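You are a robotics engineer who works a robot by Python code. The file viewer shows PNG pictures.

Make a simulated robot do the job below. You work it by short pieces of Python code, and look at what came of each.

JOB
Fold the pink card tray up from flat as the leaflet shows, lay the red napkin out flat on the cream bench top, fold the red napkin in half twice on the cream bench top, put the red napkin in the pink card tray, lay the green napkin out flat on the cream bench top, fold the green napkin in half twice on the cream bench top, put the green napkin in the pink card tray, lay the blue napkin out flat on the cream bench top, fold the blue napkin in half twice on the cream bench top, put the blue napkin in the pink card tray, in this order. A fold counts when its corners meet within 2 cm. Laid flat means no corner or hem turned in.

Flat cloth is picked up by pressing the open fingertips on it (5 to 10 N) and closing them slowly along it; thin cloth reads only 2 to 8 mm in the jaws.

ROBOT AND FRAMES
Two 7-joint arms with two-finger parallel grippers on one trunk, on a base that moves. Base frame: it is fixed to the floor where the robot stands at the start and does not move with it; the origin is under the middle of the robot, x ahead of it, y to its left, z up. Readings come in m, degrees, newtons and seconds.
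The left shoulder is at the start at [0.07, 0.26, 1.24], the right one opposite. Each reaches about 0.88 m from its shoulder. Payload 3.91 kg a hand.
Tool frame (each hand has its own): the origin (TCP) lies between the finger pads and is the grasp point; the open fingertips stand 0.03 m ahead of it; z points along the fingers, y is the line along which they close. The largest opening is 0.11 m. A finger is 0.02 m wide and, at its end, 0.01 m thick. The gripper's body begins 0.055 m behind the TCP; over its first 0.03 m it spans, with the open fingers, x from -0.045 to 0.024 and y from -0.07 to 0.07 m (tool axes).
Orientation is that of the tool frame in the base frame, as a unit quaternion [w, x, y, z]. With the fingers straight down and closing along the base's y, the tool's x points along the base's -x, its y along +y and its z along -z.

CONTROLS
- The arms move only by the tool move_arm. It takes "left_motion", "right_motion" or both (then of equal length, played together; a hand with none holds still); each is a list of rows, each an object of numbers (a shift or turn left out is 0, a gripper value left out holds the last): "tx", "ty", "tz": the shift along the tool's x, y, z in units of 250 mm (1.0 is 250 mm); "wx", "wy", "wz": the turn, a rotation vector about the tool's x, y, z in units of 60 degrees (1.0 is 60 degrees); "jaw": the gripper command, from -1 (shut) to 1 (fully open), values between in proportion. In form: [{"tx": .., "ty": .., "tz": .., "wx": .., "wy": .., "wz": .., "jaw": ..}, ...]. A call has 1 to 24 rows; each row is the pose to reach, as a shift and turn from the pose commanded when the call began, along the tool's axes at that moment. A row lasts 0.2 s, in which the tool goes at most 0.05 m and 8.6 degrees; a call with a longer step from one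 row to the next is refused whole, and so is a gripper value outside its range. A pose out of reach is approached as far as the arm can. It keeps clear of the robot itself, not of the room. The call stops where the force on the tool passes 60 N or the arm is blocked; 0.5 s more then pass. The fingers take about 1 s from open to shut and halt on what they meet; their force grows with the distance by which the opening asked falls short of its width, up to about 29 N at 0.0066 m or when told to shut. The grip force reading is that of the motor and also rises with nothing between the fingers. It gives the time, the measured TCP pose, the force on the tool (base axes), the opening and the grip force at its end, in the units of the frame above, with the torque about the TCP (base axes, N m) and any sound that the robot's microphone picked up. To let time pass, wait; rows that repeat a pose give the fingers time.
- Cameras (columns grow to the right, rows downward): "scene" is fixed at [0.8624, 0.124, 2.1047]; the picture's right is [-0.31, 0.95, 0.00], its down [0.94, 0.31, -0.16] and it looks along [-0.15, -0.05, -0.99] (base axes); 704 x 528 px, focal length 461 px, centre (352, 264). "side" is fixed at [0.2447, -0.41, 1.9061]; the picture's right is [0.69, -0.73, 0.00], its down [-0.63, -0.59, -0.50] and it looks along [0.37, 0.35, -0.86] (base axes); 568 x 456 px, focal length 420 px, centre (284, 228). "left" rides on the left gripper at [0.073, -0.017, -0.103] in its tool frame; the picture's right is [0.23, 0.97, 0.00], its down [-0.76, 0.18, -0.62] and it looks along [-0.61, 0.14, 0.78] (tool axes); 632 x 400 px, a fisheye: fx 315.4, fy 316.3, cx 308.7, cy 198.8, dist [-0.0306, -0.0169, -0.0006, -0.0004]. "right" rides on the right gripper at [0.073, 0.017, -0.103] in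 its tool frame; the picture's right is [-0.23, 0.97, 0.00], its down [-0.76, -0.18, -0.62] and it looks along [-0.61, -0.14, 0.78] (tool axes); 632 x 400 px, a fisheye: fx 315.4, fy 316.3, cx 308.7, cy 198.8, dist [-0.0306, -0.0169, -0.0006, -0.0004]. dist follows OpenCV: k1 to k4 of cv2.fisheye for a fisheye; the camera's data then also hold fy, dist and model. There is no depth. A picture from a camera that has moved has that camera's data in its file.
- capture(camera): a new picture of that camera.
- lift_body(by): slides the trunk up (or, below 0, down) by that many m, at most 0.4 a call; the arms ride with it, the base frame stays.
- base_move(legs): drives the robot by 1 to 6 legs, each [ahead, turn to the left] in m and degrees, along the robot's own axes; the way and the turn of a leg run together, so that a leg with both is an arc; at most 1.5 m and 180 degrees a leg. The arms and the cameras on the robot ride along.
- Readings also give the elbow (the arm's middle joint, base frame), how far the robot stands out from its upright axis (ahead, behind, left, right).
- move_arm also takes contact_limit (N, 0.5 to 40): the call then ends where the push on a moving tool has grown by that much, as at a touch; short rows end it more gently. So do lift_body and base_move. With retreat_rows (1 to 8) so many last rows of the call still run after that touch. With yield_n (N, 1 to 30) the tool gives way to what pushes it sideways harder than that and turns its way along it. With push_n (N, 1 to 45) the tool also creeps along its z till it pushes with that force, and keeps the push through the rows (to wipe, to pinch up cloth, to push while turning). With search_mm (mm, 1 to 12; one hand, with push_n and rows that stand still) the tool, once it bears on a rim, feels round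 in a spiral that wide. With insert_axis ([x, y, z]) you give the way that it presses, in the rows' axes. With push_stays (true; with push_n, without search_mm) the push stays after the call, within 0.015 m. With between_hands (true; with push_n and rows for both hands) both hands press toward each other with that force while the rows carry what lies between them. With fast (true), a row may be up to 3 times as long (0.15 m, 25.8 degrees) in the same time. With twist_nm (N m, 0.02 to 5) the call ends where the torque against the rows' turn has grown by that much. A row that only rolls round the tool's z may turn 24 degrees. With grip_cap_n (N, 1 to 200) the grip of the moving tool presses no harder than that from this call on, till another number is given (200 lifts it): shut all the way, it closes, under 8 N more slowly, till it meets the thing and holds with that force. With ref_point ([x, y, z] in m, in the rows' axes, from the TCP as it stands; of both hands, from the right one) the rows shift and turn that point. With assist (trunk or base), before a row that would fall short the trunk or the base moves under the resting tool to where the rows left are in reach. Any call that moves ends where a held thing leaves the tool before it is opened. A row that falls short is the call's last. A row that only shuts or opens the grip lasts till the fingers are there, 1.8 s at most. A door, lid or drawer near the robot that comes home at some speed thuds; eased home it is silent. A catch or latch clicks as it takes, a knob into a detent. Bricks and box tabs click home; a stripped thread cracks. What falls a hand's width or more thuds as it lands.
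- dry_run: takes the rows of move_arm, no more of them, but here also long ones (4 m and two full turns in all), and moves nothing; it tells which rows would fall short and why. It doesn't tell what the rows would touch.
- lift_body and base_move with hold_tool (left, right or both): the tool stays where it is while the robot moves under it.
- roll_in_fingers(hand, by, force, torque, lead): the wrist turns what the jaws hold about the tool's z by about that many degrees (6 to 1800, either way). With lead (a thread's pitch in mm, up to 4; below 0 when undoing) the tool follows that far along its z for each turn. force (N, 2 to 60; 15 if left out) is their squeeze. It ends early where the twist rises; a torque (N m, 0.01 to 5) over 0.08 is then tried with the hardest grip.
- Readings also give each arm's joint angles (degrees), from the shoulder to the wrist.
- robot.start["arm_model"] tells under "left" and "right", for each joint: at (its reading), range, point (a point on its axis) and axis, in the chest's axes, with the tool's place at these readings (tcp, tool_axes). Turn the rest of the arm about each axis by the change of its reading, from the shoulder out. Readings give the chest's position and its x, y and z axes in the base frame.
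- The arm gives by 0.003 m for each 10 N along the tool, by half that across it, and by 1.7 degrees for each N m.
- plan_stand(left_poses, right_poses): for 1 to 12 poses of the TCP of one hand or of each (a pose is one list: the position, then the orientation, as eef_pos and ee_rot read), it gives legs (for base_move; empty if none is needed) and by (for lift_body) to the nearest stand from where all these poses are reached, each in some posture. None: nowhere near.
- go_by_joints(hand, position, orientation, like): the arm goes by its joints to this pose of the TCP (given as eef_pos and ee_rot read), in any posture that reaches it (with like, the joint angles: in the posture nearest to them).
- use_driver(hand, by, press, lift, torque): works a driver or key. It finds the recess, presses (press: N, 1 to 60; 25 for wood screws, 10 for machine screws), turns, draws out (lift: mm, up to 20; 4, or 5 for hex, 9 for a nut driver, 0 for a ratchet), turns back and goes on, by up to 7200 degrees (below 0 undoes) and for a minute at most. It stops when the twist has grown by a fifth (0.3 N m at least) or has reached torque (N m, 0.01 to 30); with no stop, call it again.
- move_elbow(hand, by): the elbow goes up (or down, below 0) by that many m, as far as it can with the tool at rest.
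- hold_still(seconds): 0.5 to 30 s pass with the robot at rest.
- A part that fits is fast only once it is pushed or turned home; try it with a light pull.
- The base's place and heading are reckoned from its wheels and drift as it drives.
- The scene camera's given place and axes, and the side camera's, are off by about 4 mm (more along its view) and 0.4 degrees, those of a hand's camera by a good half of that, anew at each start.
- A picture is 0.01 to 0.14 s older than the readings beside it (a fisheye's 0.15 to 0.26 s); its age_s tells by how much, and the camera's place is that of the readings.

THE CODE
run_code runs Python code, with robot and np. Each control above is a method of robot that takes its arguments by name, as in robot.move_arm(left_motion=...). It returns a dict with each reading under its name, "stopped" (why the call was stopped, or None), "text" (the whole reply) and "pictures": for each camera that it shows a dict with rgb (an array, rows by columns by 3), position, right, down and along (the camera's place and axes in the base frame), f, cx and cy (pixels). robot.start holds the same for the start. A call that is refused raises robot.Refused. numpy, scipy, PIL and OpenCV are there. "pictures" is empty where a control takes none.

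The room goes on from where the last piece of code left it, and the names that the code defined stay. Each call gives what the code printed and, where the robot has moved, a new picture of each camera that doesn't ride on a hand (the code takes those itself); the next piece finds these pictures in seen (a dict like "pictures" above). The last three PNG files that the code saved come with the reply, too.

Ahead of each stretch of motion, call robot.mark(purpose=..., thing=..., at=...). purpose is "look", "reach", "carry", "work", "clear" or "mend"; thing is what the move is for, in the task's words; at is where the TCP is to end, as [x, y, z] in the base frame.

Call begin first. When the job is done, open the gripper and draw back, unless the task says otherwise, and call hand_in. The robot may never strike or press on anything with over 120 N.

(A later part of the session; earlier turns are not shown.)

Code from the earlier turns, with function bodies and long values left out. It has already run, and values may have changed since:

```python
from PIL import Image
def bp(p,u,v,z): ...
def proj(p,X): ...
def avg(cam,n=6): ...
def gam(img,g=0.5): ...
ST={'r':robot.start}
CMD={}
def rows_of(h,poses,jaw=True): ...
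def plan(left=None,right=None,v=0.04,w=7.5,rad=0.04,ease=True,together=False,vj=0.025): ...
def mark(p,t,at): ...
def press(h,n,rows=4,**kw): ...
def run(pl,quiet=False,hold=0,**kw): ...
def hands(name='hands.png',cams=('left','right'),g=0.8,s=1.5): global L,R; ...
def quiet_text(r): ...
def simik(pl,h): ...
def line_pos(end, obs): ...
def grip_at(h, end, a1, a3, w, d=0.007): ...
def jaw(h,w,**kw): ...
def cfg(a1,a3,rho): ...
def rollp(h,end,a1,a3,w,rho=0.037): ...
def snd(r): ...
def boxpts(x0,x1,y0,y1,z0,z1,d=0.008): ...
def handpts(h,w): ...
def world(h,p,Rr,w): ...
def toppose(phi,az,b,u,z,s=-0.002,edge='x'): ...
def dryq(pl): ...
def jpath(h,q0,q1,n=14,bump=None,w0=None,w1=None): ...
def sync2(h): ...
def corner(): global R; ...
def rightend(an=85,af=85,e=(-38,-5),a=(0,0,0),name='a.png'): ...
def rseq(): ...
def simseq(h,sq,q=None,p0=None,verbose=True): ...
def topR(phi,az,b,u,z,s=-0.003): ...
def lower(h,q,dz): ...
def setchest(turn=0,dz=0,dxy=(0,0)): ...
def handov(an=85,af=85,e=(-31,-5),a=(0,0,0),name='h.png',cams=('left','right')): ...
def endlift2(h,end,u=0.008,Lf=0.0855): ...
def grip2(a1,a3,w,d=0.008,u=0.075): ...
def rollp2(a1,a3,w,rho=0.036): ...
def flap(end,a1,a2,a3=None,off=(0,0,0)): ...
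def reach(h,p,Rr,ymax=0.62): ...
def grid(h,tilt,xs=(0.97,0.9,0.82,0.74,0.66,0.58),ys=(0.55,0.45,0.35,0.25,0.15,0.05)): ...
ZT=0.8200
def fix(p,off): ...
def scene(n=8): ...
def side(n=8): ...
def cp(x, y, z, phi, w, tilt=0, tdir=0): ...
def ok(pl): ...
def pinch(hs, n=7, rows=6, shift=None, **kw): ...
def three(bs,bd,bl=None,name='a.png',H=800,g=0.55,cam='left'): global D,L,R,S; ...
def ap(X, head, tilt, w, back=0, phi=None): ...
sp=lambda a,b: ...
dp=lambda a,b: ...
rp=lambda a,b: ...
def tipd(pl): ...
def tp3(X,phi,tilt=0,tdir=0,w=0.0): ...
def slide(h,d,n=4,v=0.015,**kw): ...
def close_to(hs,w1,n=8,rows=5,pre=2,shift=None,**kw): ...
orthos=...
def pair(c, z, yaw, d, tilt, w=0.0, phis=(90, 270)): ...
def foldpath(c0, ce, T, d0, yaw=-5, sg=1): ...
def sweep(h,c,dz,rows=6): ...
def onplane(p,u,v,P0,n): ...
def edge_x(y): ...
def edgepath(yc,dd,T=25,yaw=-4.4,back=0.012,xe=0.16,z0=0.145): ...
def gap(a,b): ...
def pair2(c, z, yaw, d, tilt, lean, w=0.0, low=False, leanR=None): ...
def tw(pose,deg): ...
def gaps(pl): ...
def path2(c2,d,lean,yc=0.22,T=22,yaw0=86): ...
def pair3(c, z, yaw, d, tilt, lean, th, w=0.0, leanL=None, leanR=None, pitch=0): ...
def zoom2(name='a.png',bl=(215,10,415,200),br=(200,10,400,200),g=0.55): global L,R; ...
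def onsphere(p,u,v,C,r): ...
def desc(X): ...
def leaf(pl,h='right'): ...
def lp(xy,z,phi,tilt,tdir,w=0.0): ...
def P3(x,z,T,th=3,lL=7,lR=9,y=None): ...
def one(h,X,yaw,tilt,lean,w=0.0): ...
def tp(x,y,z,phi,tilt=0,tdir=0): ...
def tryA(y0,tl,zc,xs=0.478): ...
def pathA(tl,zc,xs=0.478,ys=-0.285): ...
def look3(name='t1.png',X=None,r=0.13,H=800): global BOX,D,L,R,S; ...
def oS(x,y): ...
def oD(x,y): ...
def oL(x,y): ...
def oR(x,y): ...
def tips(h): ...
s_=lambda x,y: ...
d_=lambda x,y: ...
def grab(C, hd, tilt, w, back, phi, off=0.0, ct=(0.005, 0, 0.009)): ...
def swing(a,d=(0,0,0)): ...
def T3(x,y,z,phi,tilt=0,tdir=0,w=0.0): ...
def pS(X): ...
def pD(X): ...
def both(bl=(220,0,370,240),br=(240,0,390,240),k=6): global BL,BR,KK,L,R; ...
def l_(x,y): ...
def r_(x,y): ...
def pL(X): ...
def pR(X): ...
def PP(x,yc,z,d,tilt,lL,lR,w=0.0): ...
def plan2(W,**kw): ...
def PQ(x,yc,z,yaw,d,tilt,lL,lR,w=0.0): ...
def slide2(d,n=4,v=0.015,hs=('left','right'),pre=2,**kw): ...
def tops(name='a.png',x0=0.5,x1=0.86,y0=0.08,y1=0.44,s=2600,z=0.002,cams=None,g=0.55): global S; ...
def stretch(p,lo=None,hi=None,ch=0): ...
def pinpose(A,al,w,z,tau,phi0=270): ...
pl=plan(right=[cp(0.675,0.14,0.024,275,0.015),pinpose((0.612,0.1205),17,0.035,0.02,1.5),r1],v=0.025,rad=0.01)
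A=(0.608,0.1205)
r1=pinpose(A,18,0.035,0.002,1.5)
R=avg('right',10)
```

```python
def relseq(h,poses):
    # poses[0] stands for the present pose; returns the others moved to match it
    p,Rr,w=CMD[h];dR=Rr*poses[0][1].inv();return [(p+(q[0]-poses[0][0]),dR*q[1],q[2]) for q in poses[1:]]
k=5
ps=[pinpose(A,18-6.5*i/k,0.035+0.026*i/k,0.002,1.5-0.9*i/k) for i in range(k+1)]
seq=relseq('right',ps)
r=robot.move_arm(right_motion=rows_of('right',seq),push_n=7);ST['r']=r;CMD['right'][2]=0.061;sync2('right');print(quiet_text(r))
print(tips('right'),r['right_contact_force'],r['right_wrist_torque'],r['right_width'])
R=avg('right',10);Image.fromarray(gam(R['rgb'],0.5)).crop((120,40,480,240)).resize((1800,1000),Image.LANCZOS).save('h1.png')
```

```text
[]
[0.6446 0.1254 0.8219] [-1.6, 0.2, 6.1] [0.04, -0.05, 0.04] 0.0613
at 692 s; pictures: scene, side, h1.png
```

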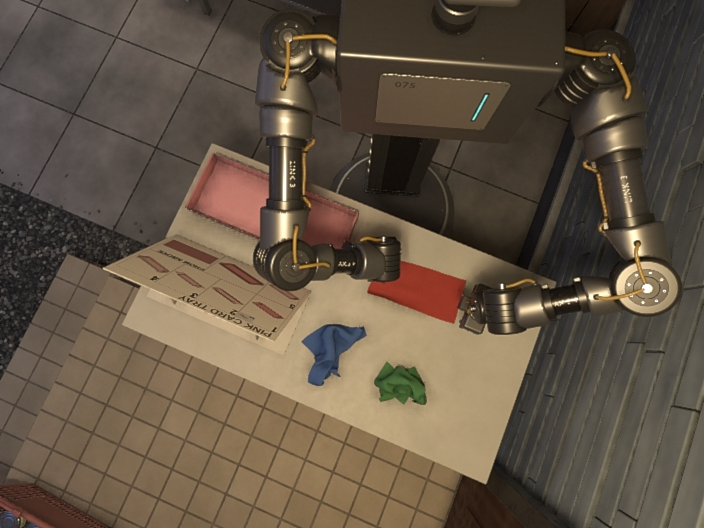

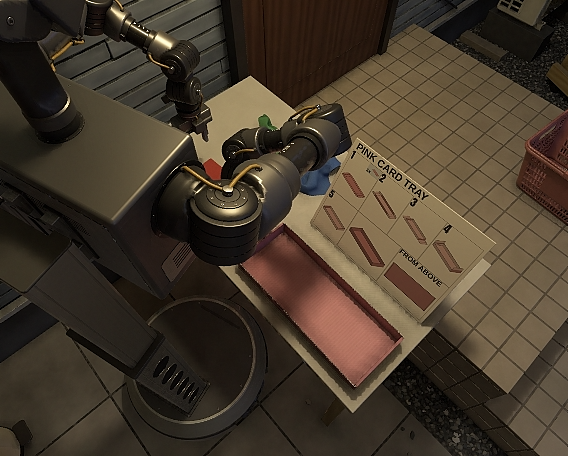

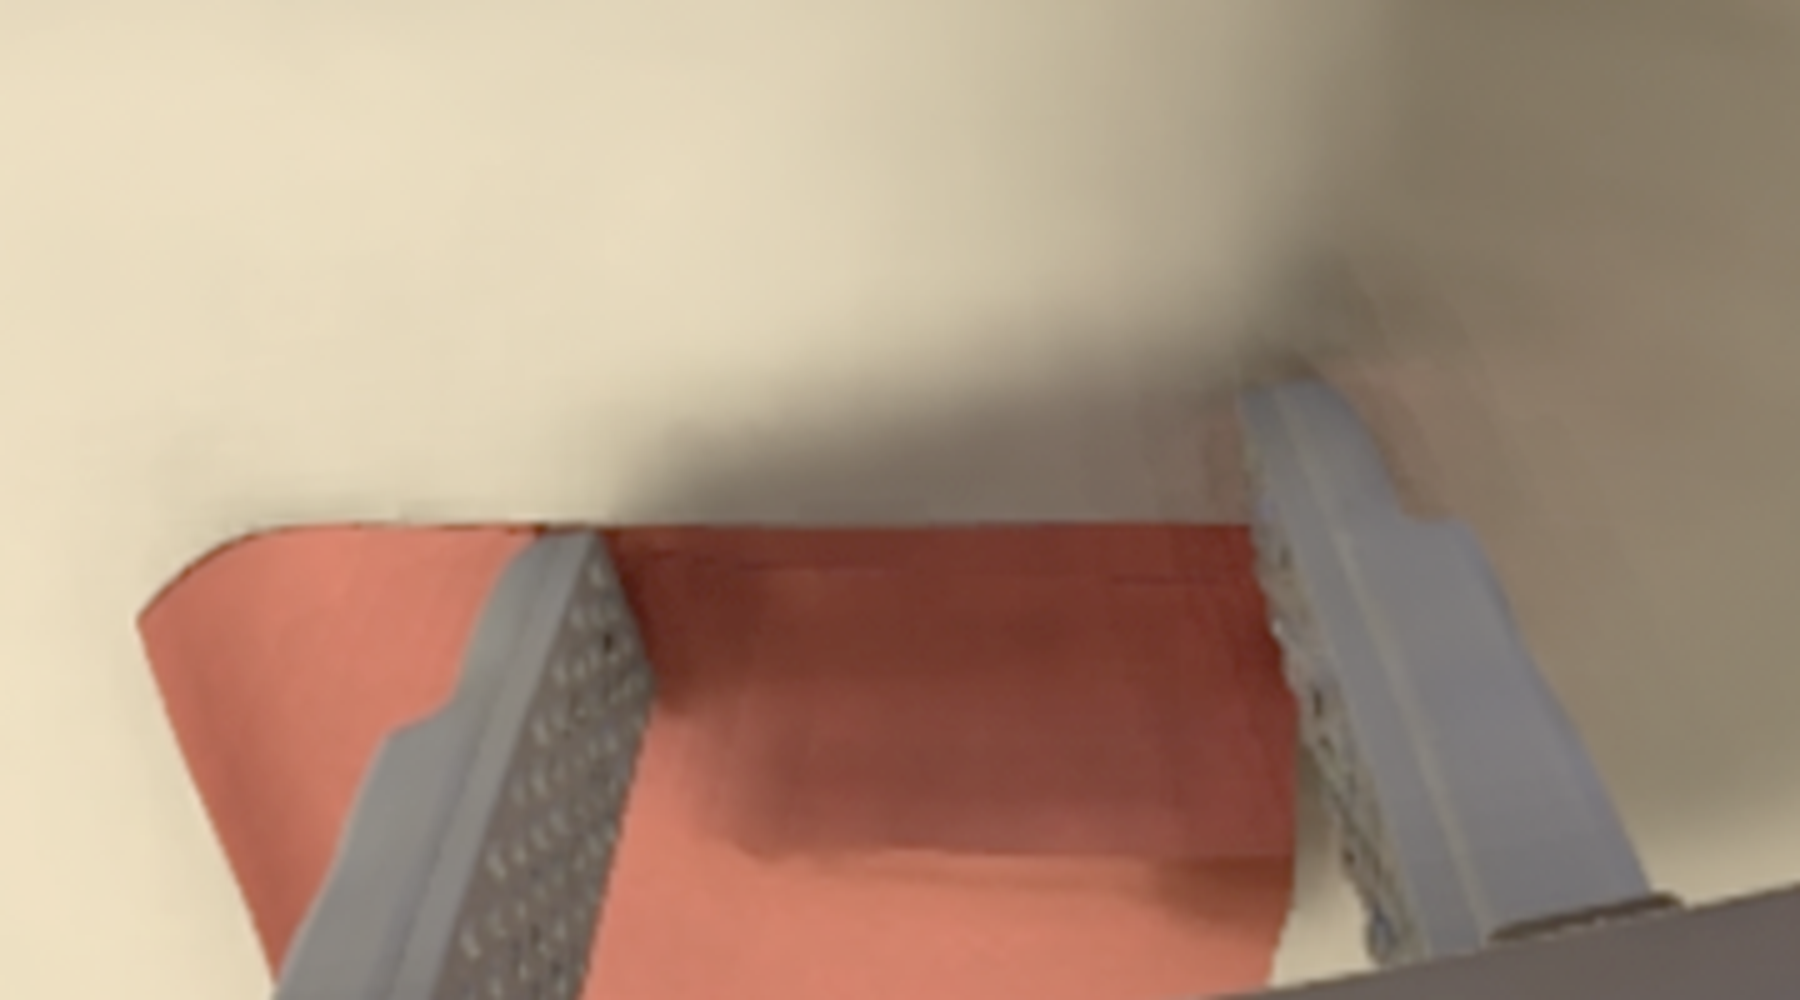

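```python
r1=cp(0.714,0.246,0.07,360,0.056)
l1=cp(0.66,0.43,0.12,125,0.05)
pl=plan(left=[l1],right=[cp(0.6446,0.1254,0.02,281,0.061),cp(0.66,0.16,0.06,305,0.058),r1],v=0.035,w=8,rad=0.015);print(gaps(pl),leaf(pl))
if ok(pl):
    mark('reach','red napkin',r1[0]);run(pl)
hands('h1.png');orthos('a.png',0.55,0.78,0.09,0.41,2000)
```

```text
0.057 0.203
NOT OK every row is in reach 0.63
at 692 s; pictures: scene, side, h1.png, a.png
```

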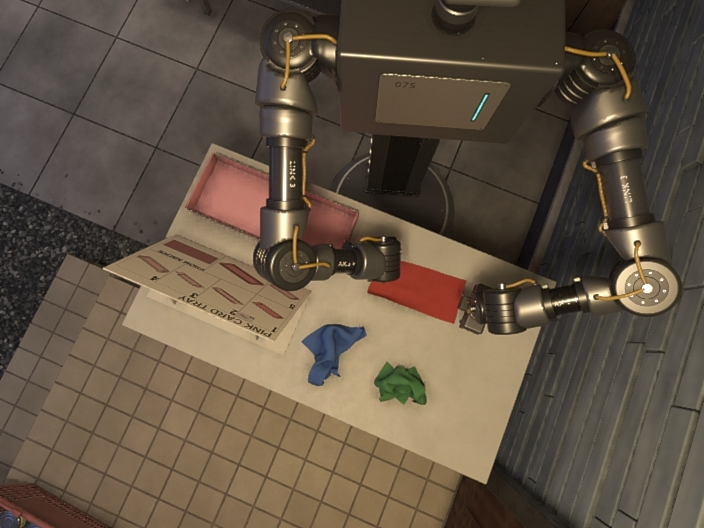

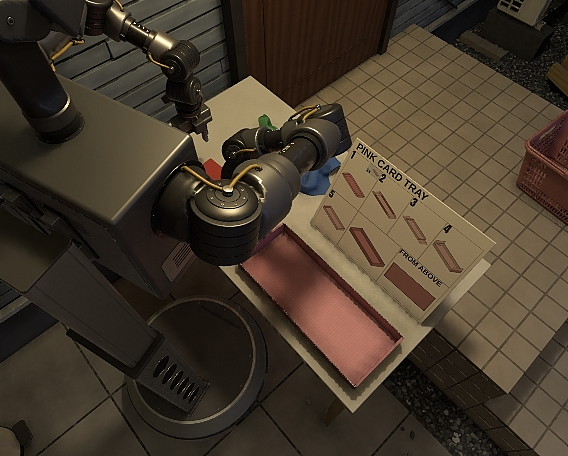

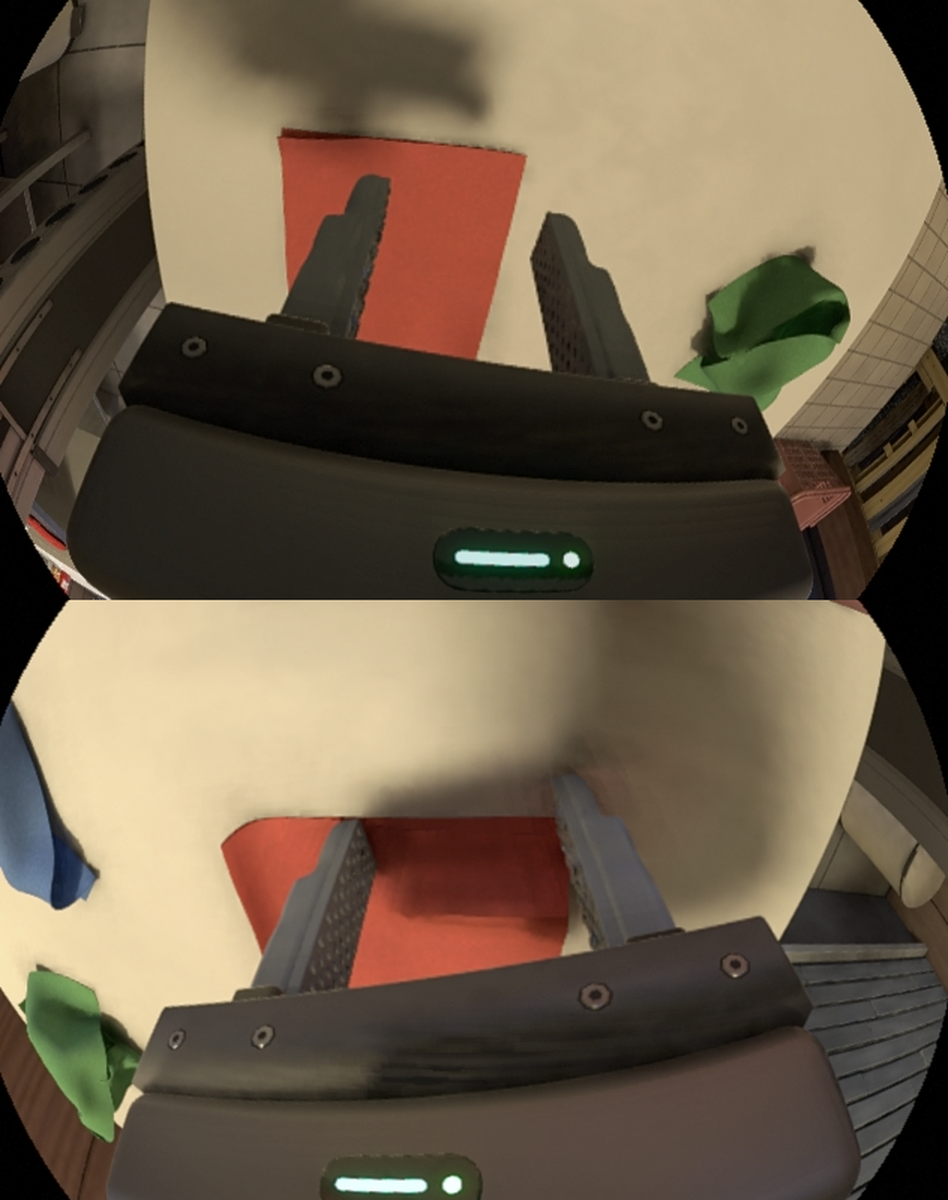

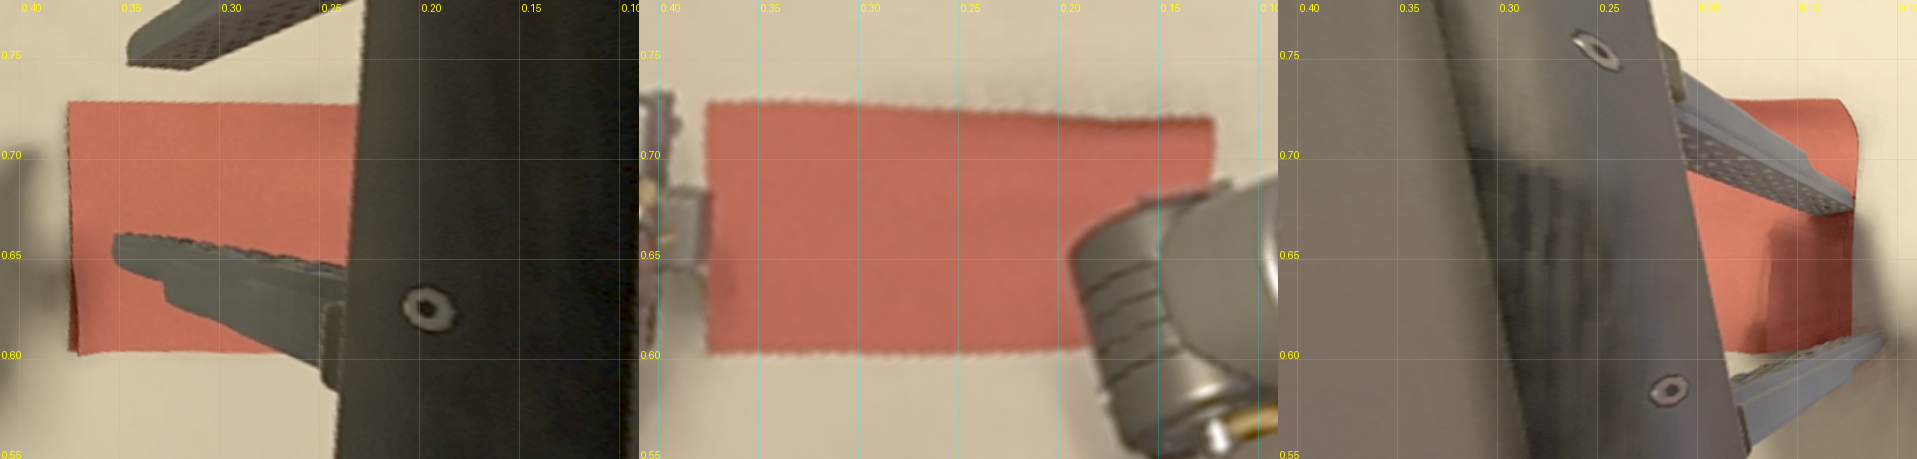

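```python
r1=cp(0.715,0.2425,0.006,359,0.056)
for l1 in (cp(0.60,0.385,0.11,135,0.05),cp(0.59,0.37,0.11,150,0.05),cp(0.58,0.35,0.11,160,0.05)):
    pl=plan(left=[l1],right=[cp(0.6446,0.1254,0.02,281,0.061),cp(0.66,0.16,0.055,305,0.058),cp(0.712,0.238,0.04,355,0.056),r1],v=0.035,w=8,rad=0.015)
    print(gaps(pl),leaf(pl),ok(pl),simik(pl,'left')[0].max())
```

```text
0.064 0.203 True 0.6
0.06 0.203 True 0.59
0.053 0.203 True 0.58
at 692 s; pictures: scene, side
```

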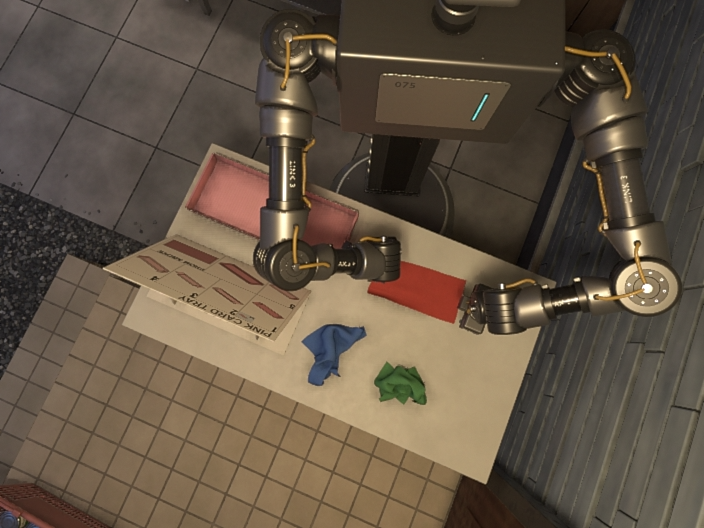

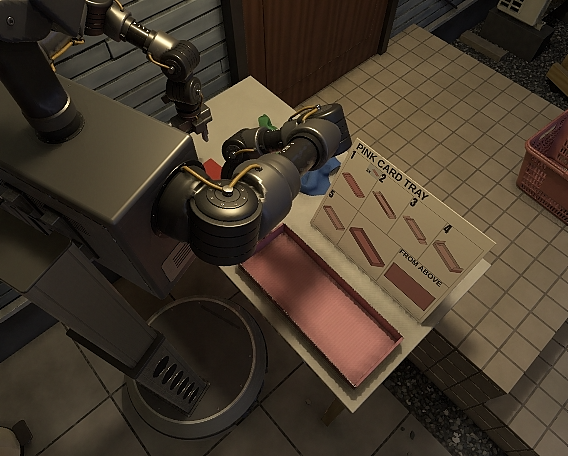

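```python
r1=cp(0.715,0.2425,0.016,359,0.056);l1=cp(0.59,0.37,0.11,155,0.05)
pl=plan(left=[l1],right=[cp(0.6446,0.1254,0.02,281,0.061),cp(0.66,0.16,0.055,305,0.058),cp(0.712,0.238,0.04,355,0.056),r1],v=0.035,w=8,rad=0.015)
if ok(pl) and gaps(pl)>0.03:
    mark('reach','red napkin',r1[0]);run(pl)
hands('h1.png');orthos('a.png',0.55,0.78,0.09,0.41,2000);print(tips('right'))
```

```text
t 695.2 stopped None {}
left [0.5903 0.3701 0.9613] z [-0.009  0.004 -1.   ] phi 155.0 F [-0.7, -0.8, 0.5] w 0.05 g 0.0 
    q [80.6, 25.5, -113.6, 124.6, -71.9, -22.0, 149.0] el [0.5961, 0.5899, 1.3015]
right [0.7144 0.2429 0.8641] z [ 0.004 -0.002 -1.   ] phi -1.0 F [-0.1, 0.3, 0.5] w 0.0561 g 0.1 
    q [74.2, -11.0, -121.7, 70.2, -58.4, -5.6, 8.6] el [0.7254, 0.043, 1.2569]
[0.7145 0.2428 0.8341]
at 695 s; pictures: scene, side, h1.png, a.png
```

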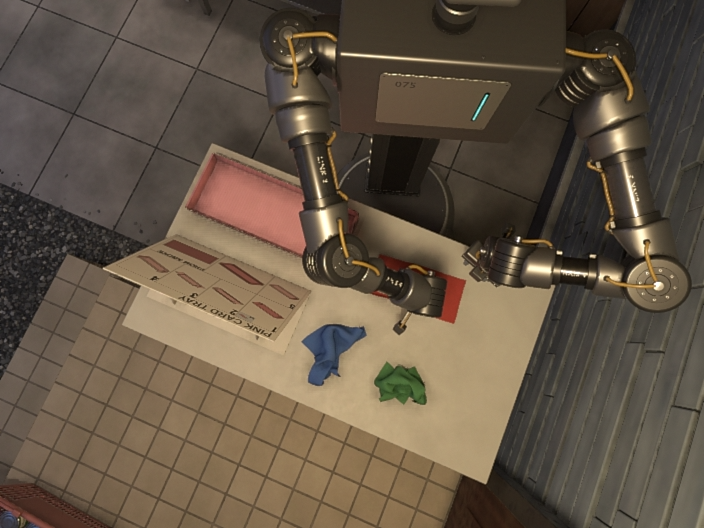

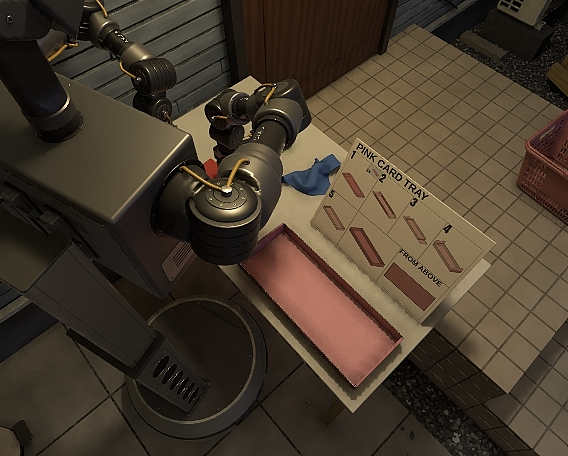

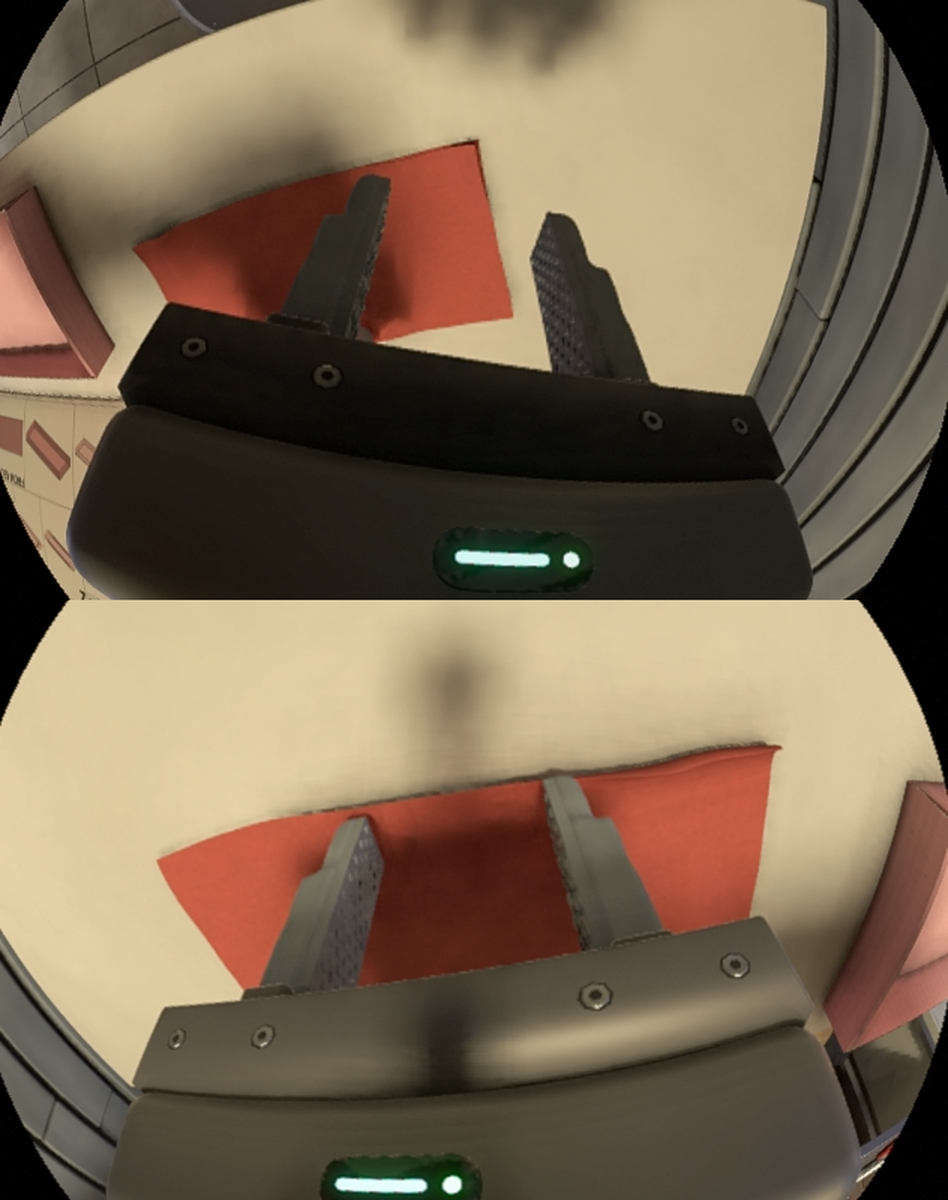

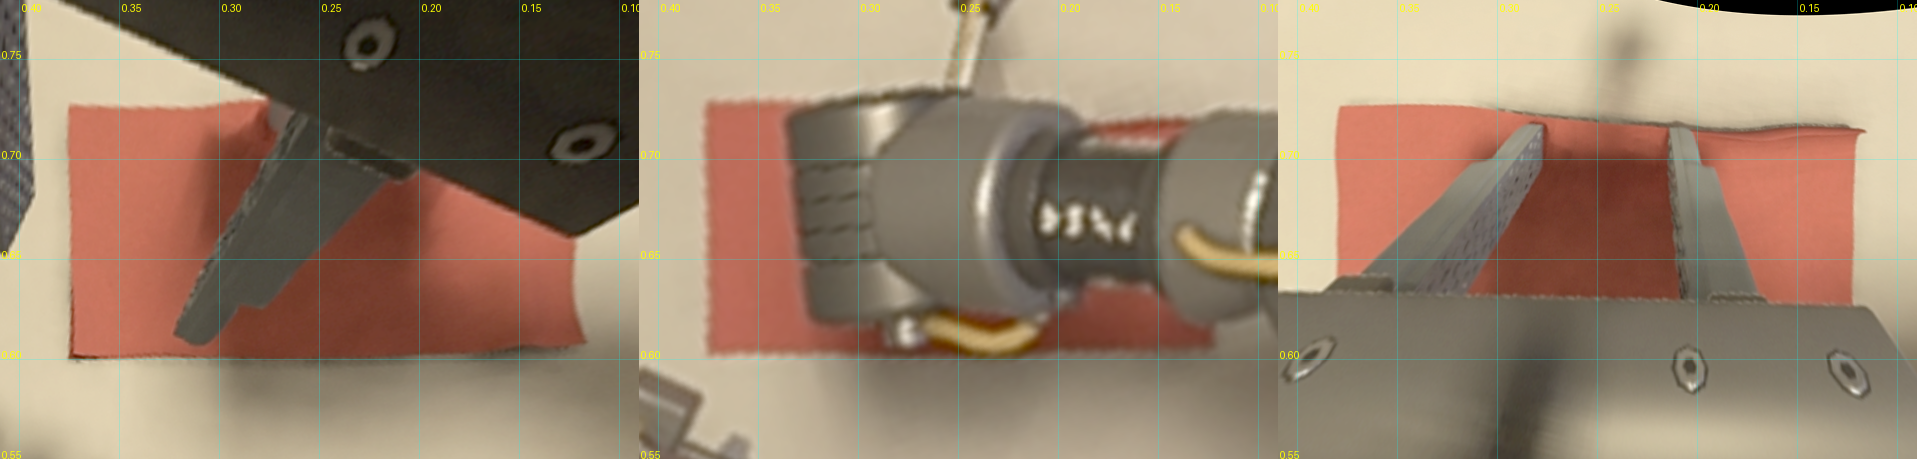

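```python
mark('work','red napkin',cp(0.714,0.243,0.06,359,0)[0])
run(plan(right=[cp(0.7135,0.243,0.006,358,0.056)],v=0.012),quiet=True)
pinch('right',8,7);print(ST['r']['right_width'],ST['r']['right_finger_force'],tips('right'))
R=avg('right',6);Image.fromarray(gam(R['rgb'],0.5)).crop((100,40,530,260)).resize((1720,880),Image.LANCZOS).save('h1.png')
```

```text
0.0025 29.2 [0.7141 0.2434 0.8209]
at 700 s; pictures: scene, side, h1.png
```

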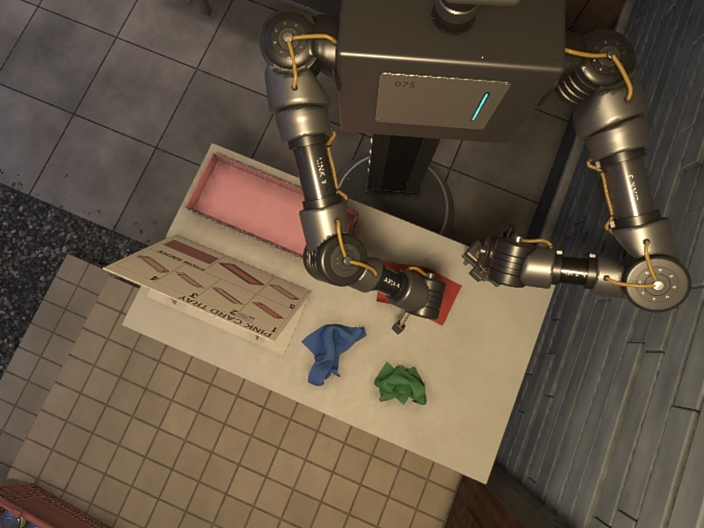

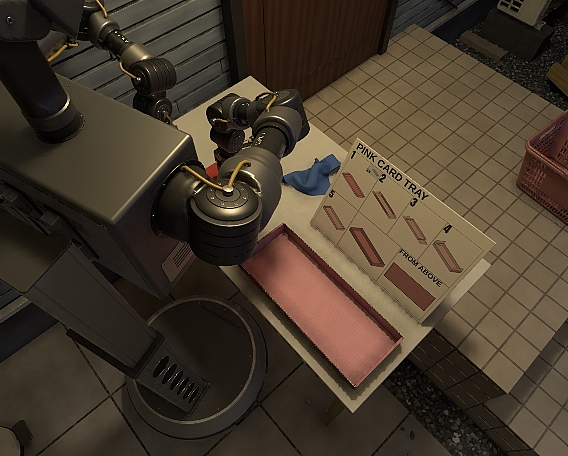

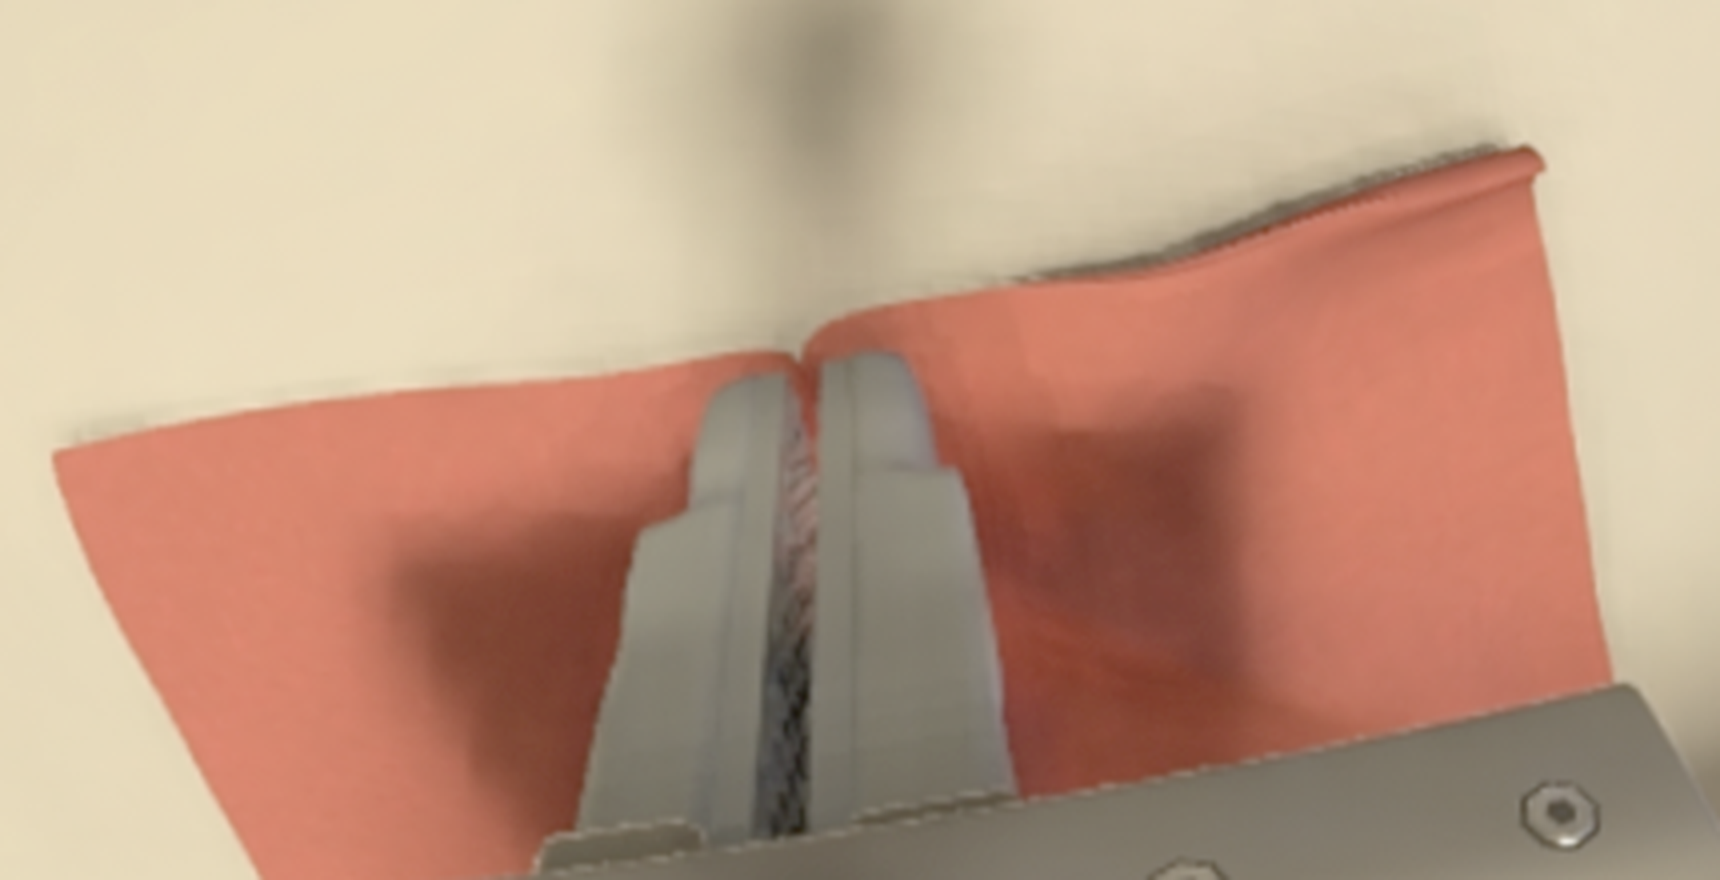

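```python
r1=T3(0.712,0.243,0.06,358,18,178);l1=T3(0.603,0.25,0.095,168,8,-2,0.065)
pl=plan(left=[T3(0.585,0.33,0.11,162,3,0,0.06),l1],right=[T3(0.713,0.243,0.035,358,12,178),r1],v=0.022,w=5,together=True)
print(gaps(pl),leaf(pl))
if ok(pl) and gaps(pl)>=0.02:
    mark('work','red napkin',r1[0]);run(pl)
hands('h1.png');orthos('a.png',0.55,0.78,0.09,0.41,2000);print(tips('right'))
```

```text
0.056 0.249
NOT OK left hand would fall short: row 6, 7, 8 (row 6: joint 5, 7 at its end (1 is at the shoulder); short by 0.02 m and 2.0 degrees; the last pose is in reach with the trunk moved by -0.05 m; with assist the robot looks for a place from which the rows are in reach) 0.58
[0.7141 0.2434 0.8209]
at 700 s; pictures: scene, side, h1.png, a.png
```

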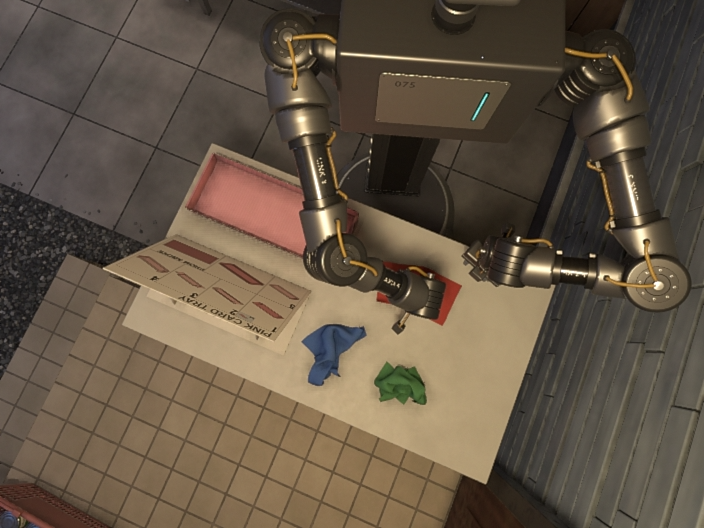

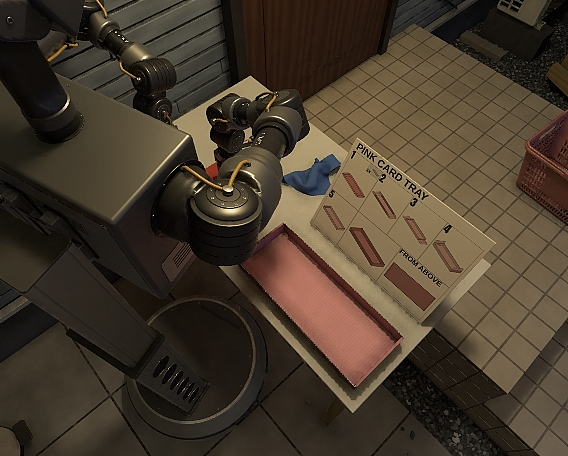

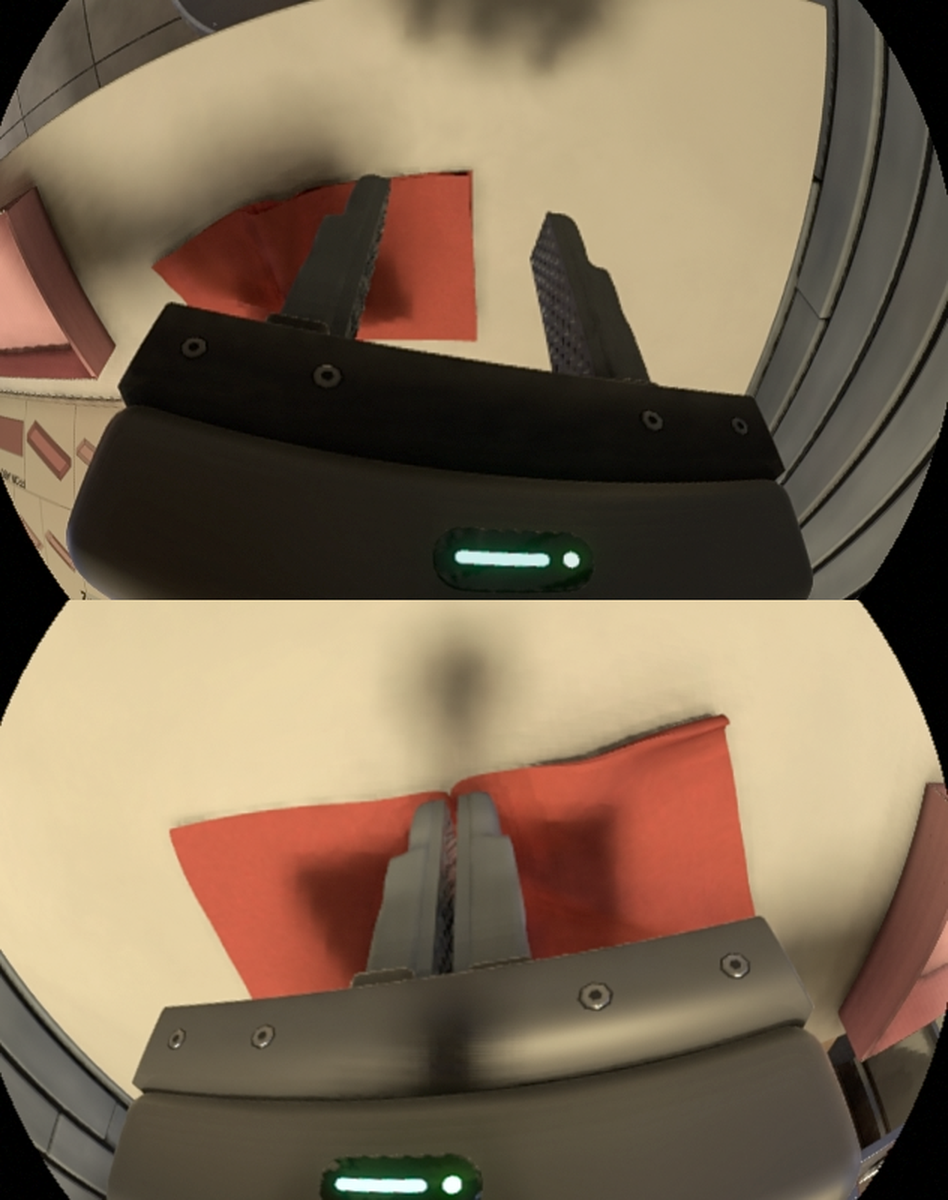

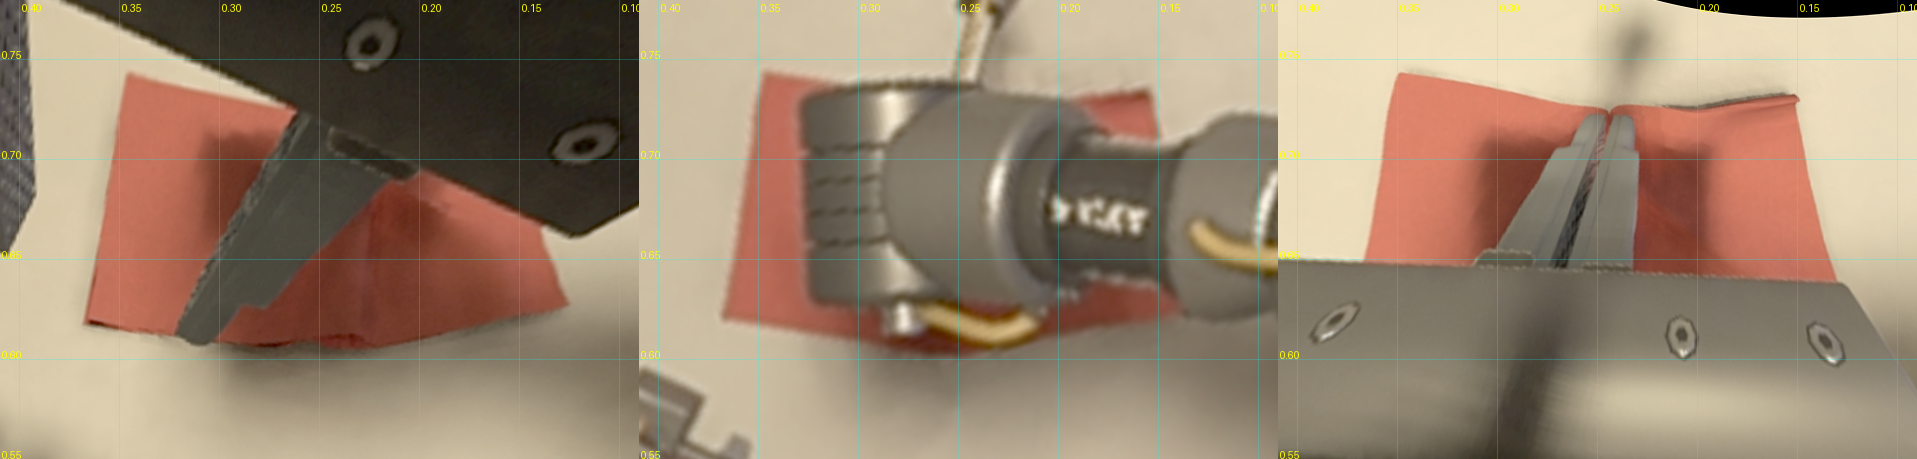

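```python
for ph,x,z,tl in ((165,0.607,0.09,5),(163,0.607,0.09,5),(161,0.607,0.085,5),(158,0.607,0.085,5)):
    l1=T3(x,0.252,z,ph,tl,-10,0.065);r1=T3(0.712,0.241,0.06,356,18,176)
    pl=plan(left=[T3(0.59,0.33,0.105,158,2,0,0.06),l1],right=[T3(0.713,0.243,0.035,358,12,178),r1],v=0.022,w=5,together=True)
    print(ph,gaps(pl),leaf(pl))
    if ok(pl) and gaps(pl)>=0.02:
        mark('work','red napkin',r1[0]);run(pl);break
hands('h1.png',s=2);print(tips('right'),tips('left'))
```

```text
165 0.045 0.248
t 702.7 stopped None {}
left [0.6056 0.2536 0.9395] z [ 0.076 -0.008 -0.997] phi 164.9 F [-0.6, 0.1, 0.1] w 0.0701 g 0.0 
    q [77.4, 5.7, -114.0, 117.4, -73.2, -27.0, 172.6] el [0.6482, 0.4682, 1.2782]
right [0.7209 0.2421 0.909 ] z [-0.306  0.018 -0.952] phi -4.0 F [0.0, -1.0, 0.0] w 0.0025 g 28.8 
    q [75.4, -7.8, -112.6, 61.8, -65.8, 14.3, -1.0] el [0.7421, 0.0283, 1.2689]
[0.7117 0.2427 0.8804] [0.6079 0.2534 0.9096]
at 703 s; pictures: scene, side, h1.png
```

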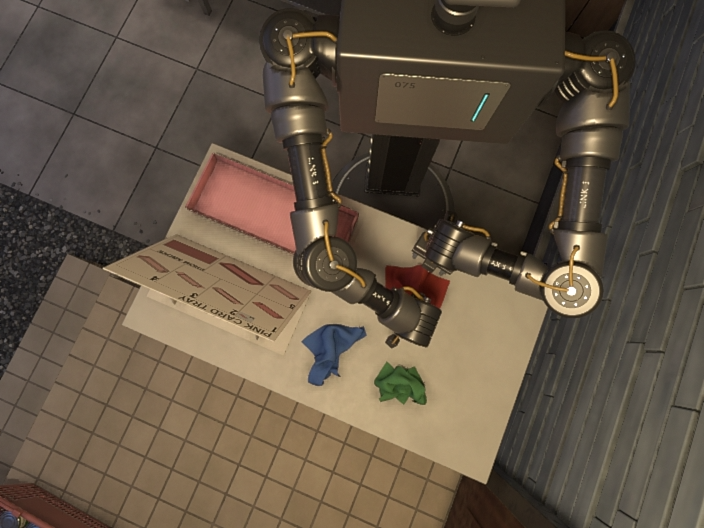

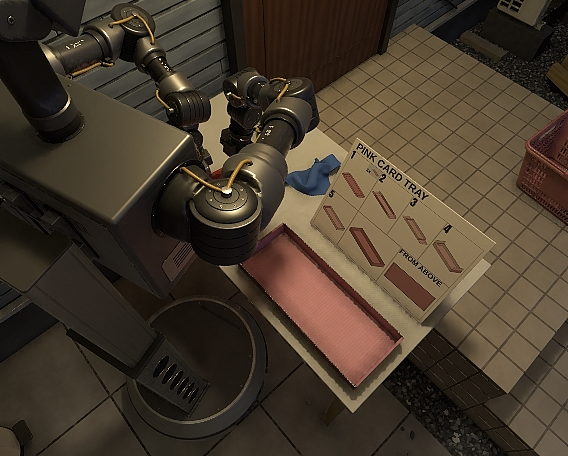

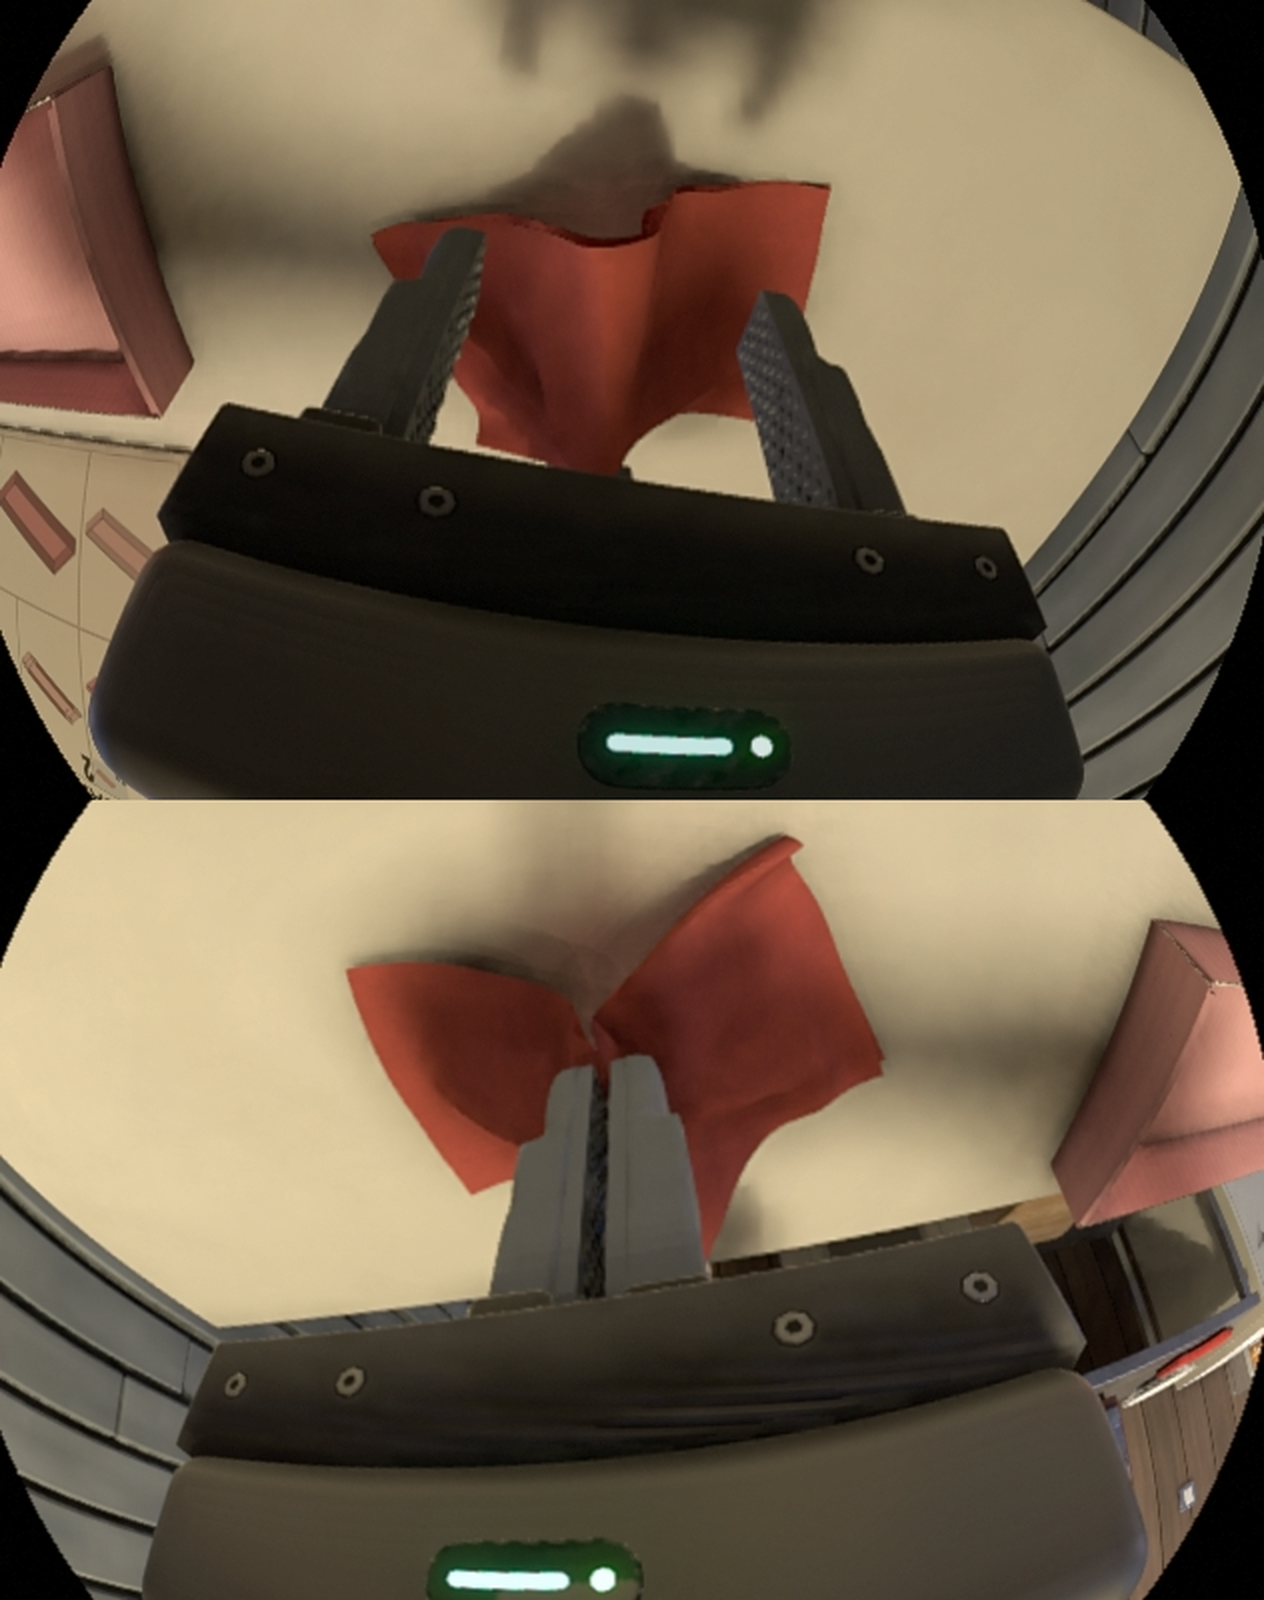

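```python
L=avg('left',10);S=scene(8)
a=Image.fromarray(gam(L['rgb'],0.5)).crop((175,80,425,245)).resize((1500,990),Image.LANCZOS);a.save('h1.png')
u,v=proj(S,np.array([0.65,0.245,ZT+0.03]));b=(int(u-40),int(v-30),int(u+40),int(v+30));print(b)
Image.fromarray(gam(S['rgb'],0.5)).crop(b).resize((1200,900),Image.BICUBIC).save('a.png')
for z in (0.03,0.04,0.05,0.06,0.07,0.08):
    X=bp(L,302,124,ZT+z);print(z,X,np.linalg.norm(X-np.array([0.718,0.243,ZT+0.08])).round(3))
print(bp(L,186,118,ZT+0.002),bp(L,415,93,ZT+0.002))
```

```text
(378, 250, 458, 310)
0.03 [0.6264 0.2458 0.85  ] 0.104
0.04 [0.6208 0.2463 0.86  ] 0.105
0.05 [0.6152 0.2468 0.87  ] 0.107
0.06 [0.6096 0.2473 0.88  ] 0.11
0.07 [0.604  0.2478 0.89  ] 0.115
0.08 [0.5984 0.2483 0.9   ] 0.12
[0.6298 0.1509 0.822 ] [0.6145 0.3309 0.822 ]
at 703 s; pictures: h1.png, a.png
```

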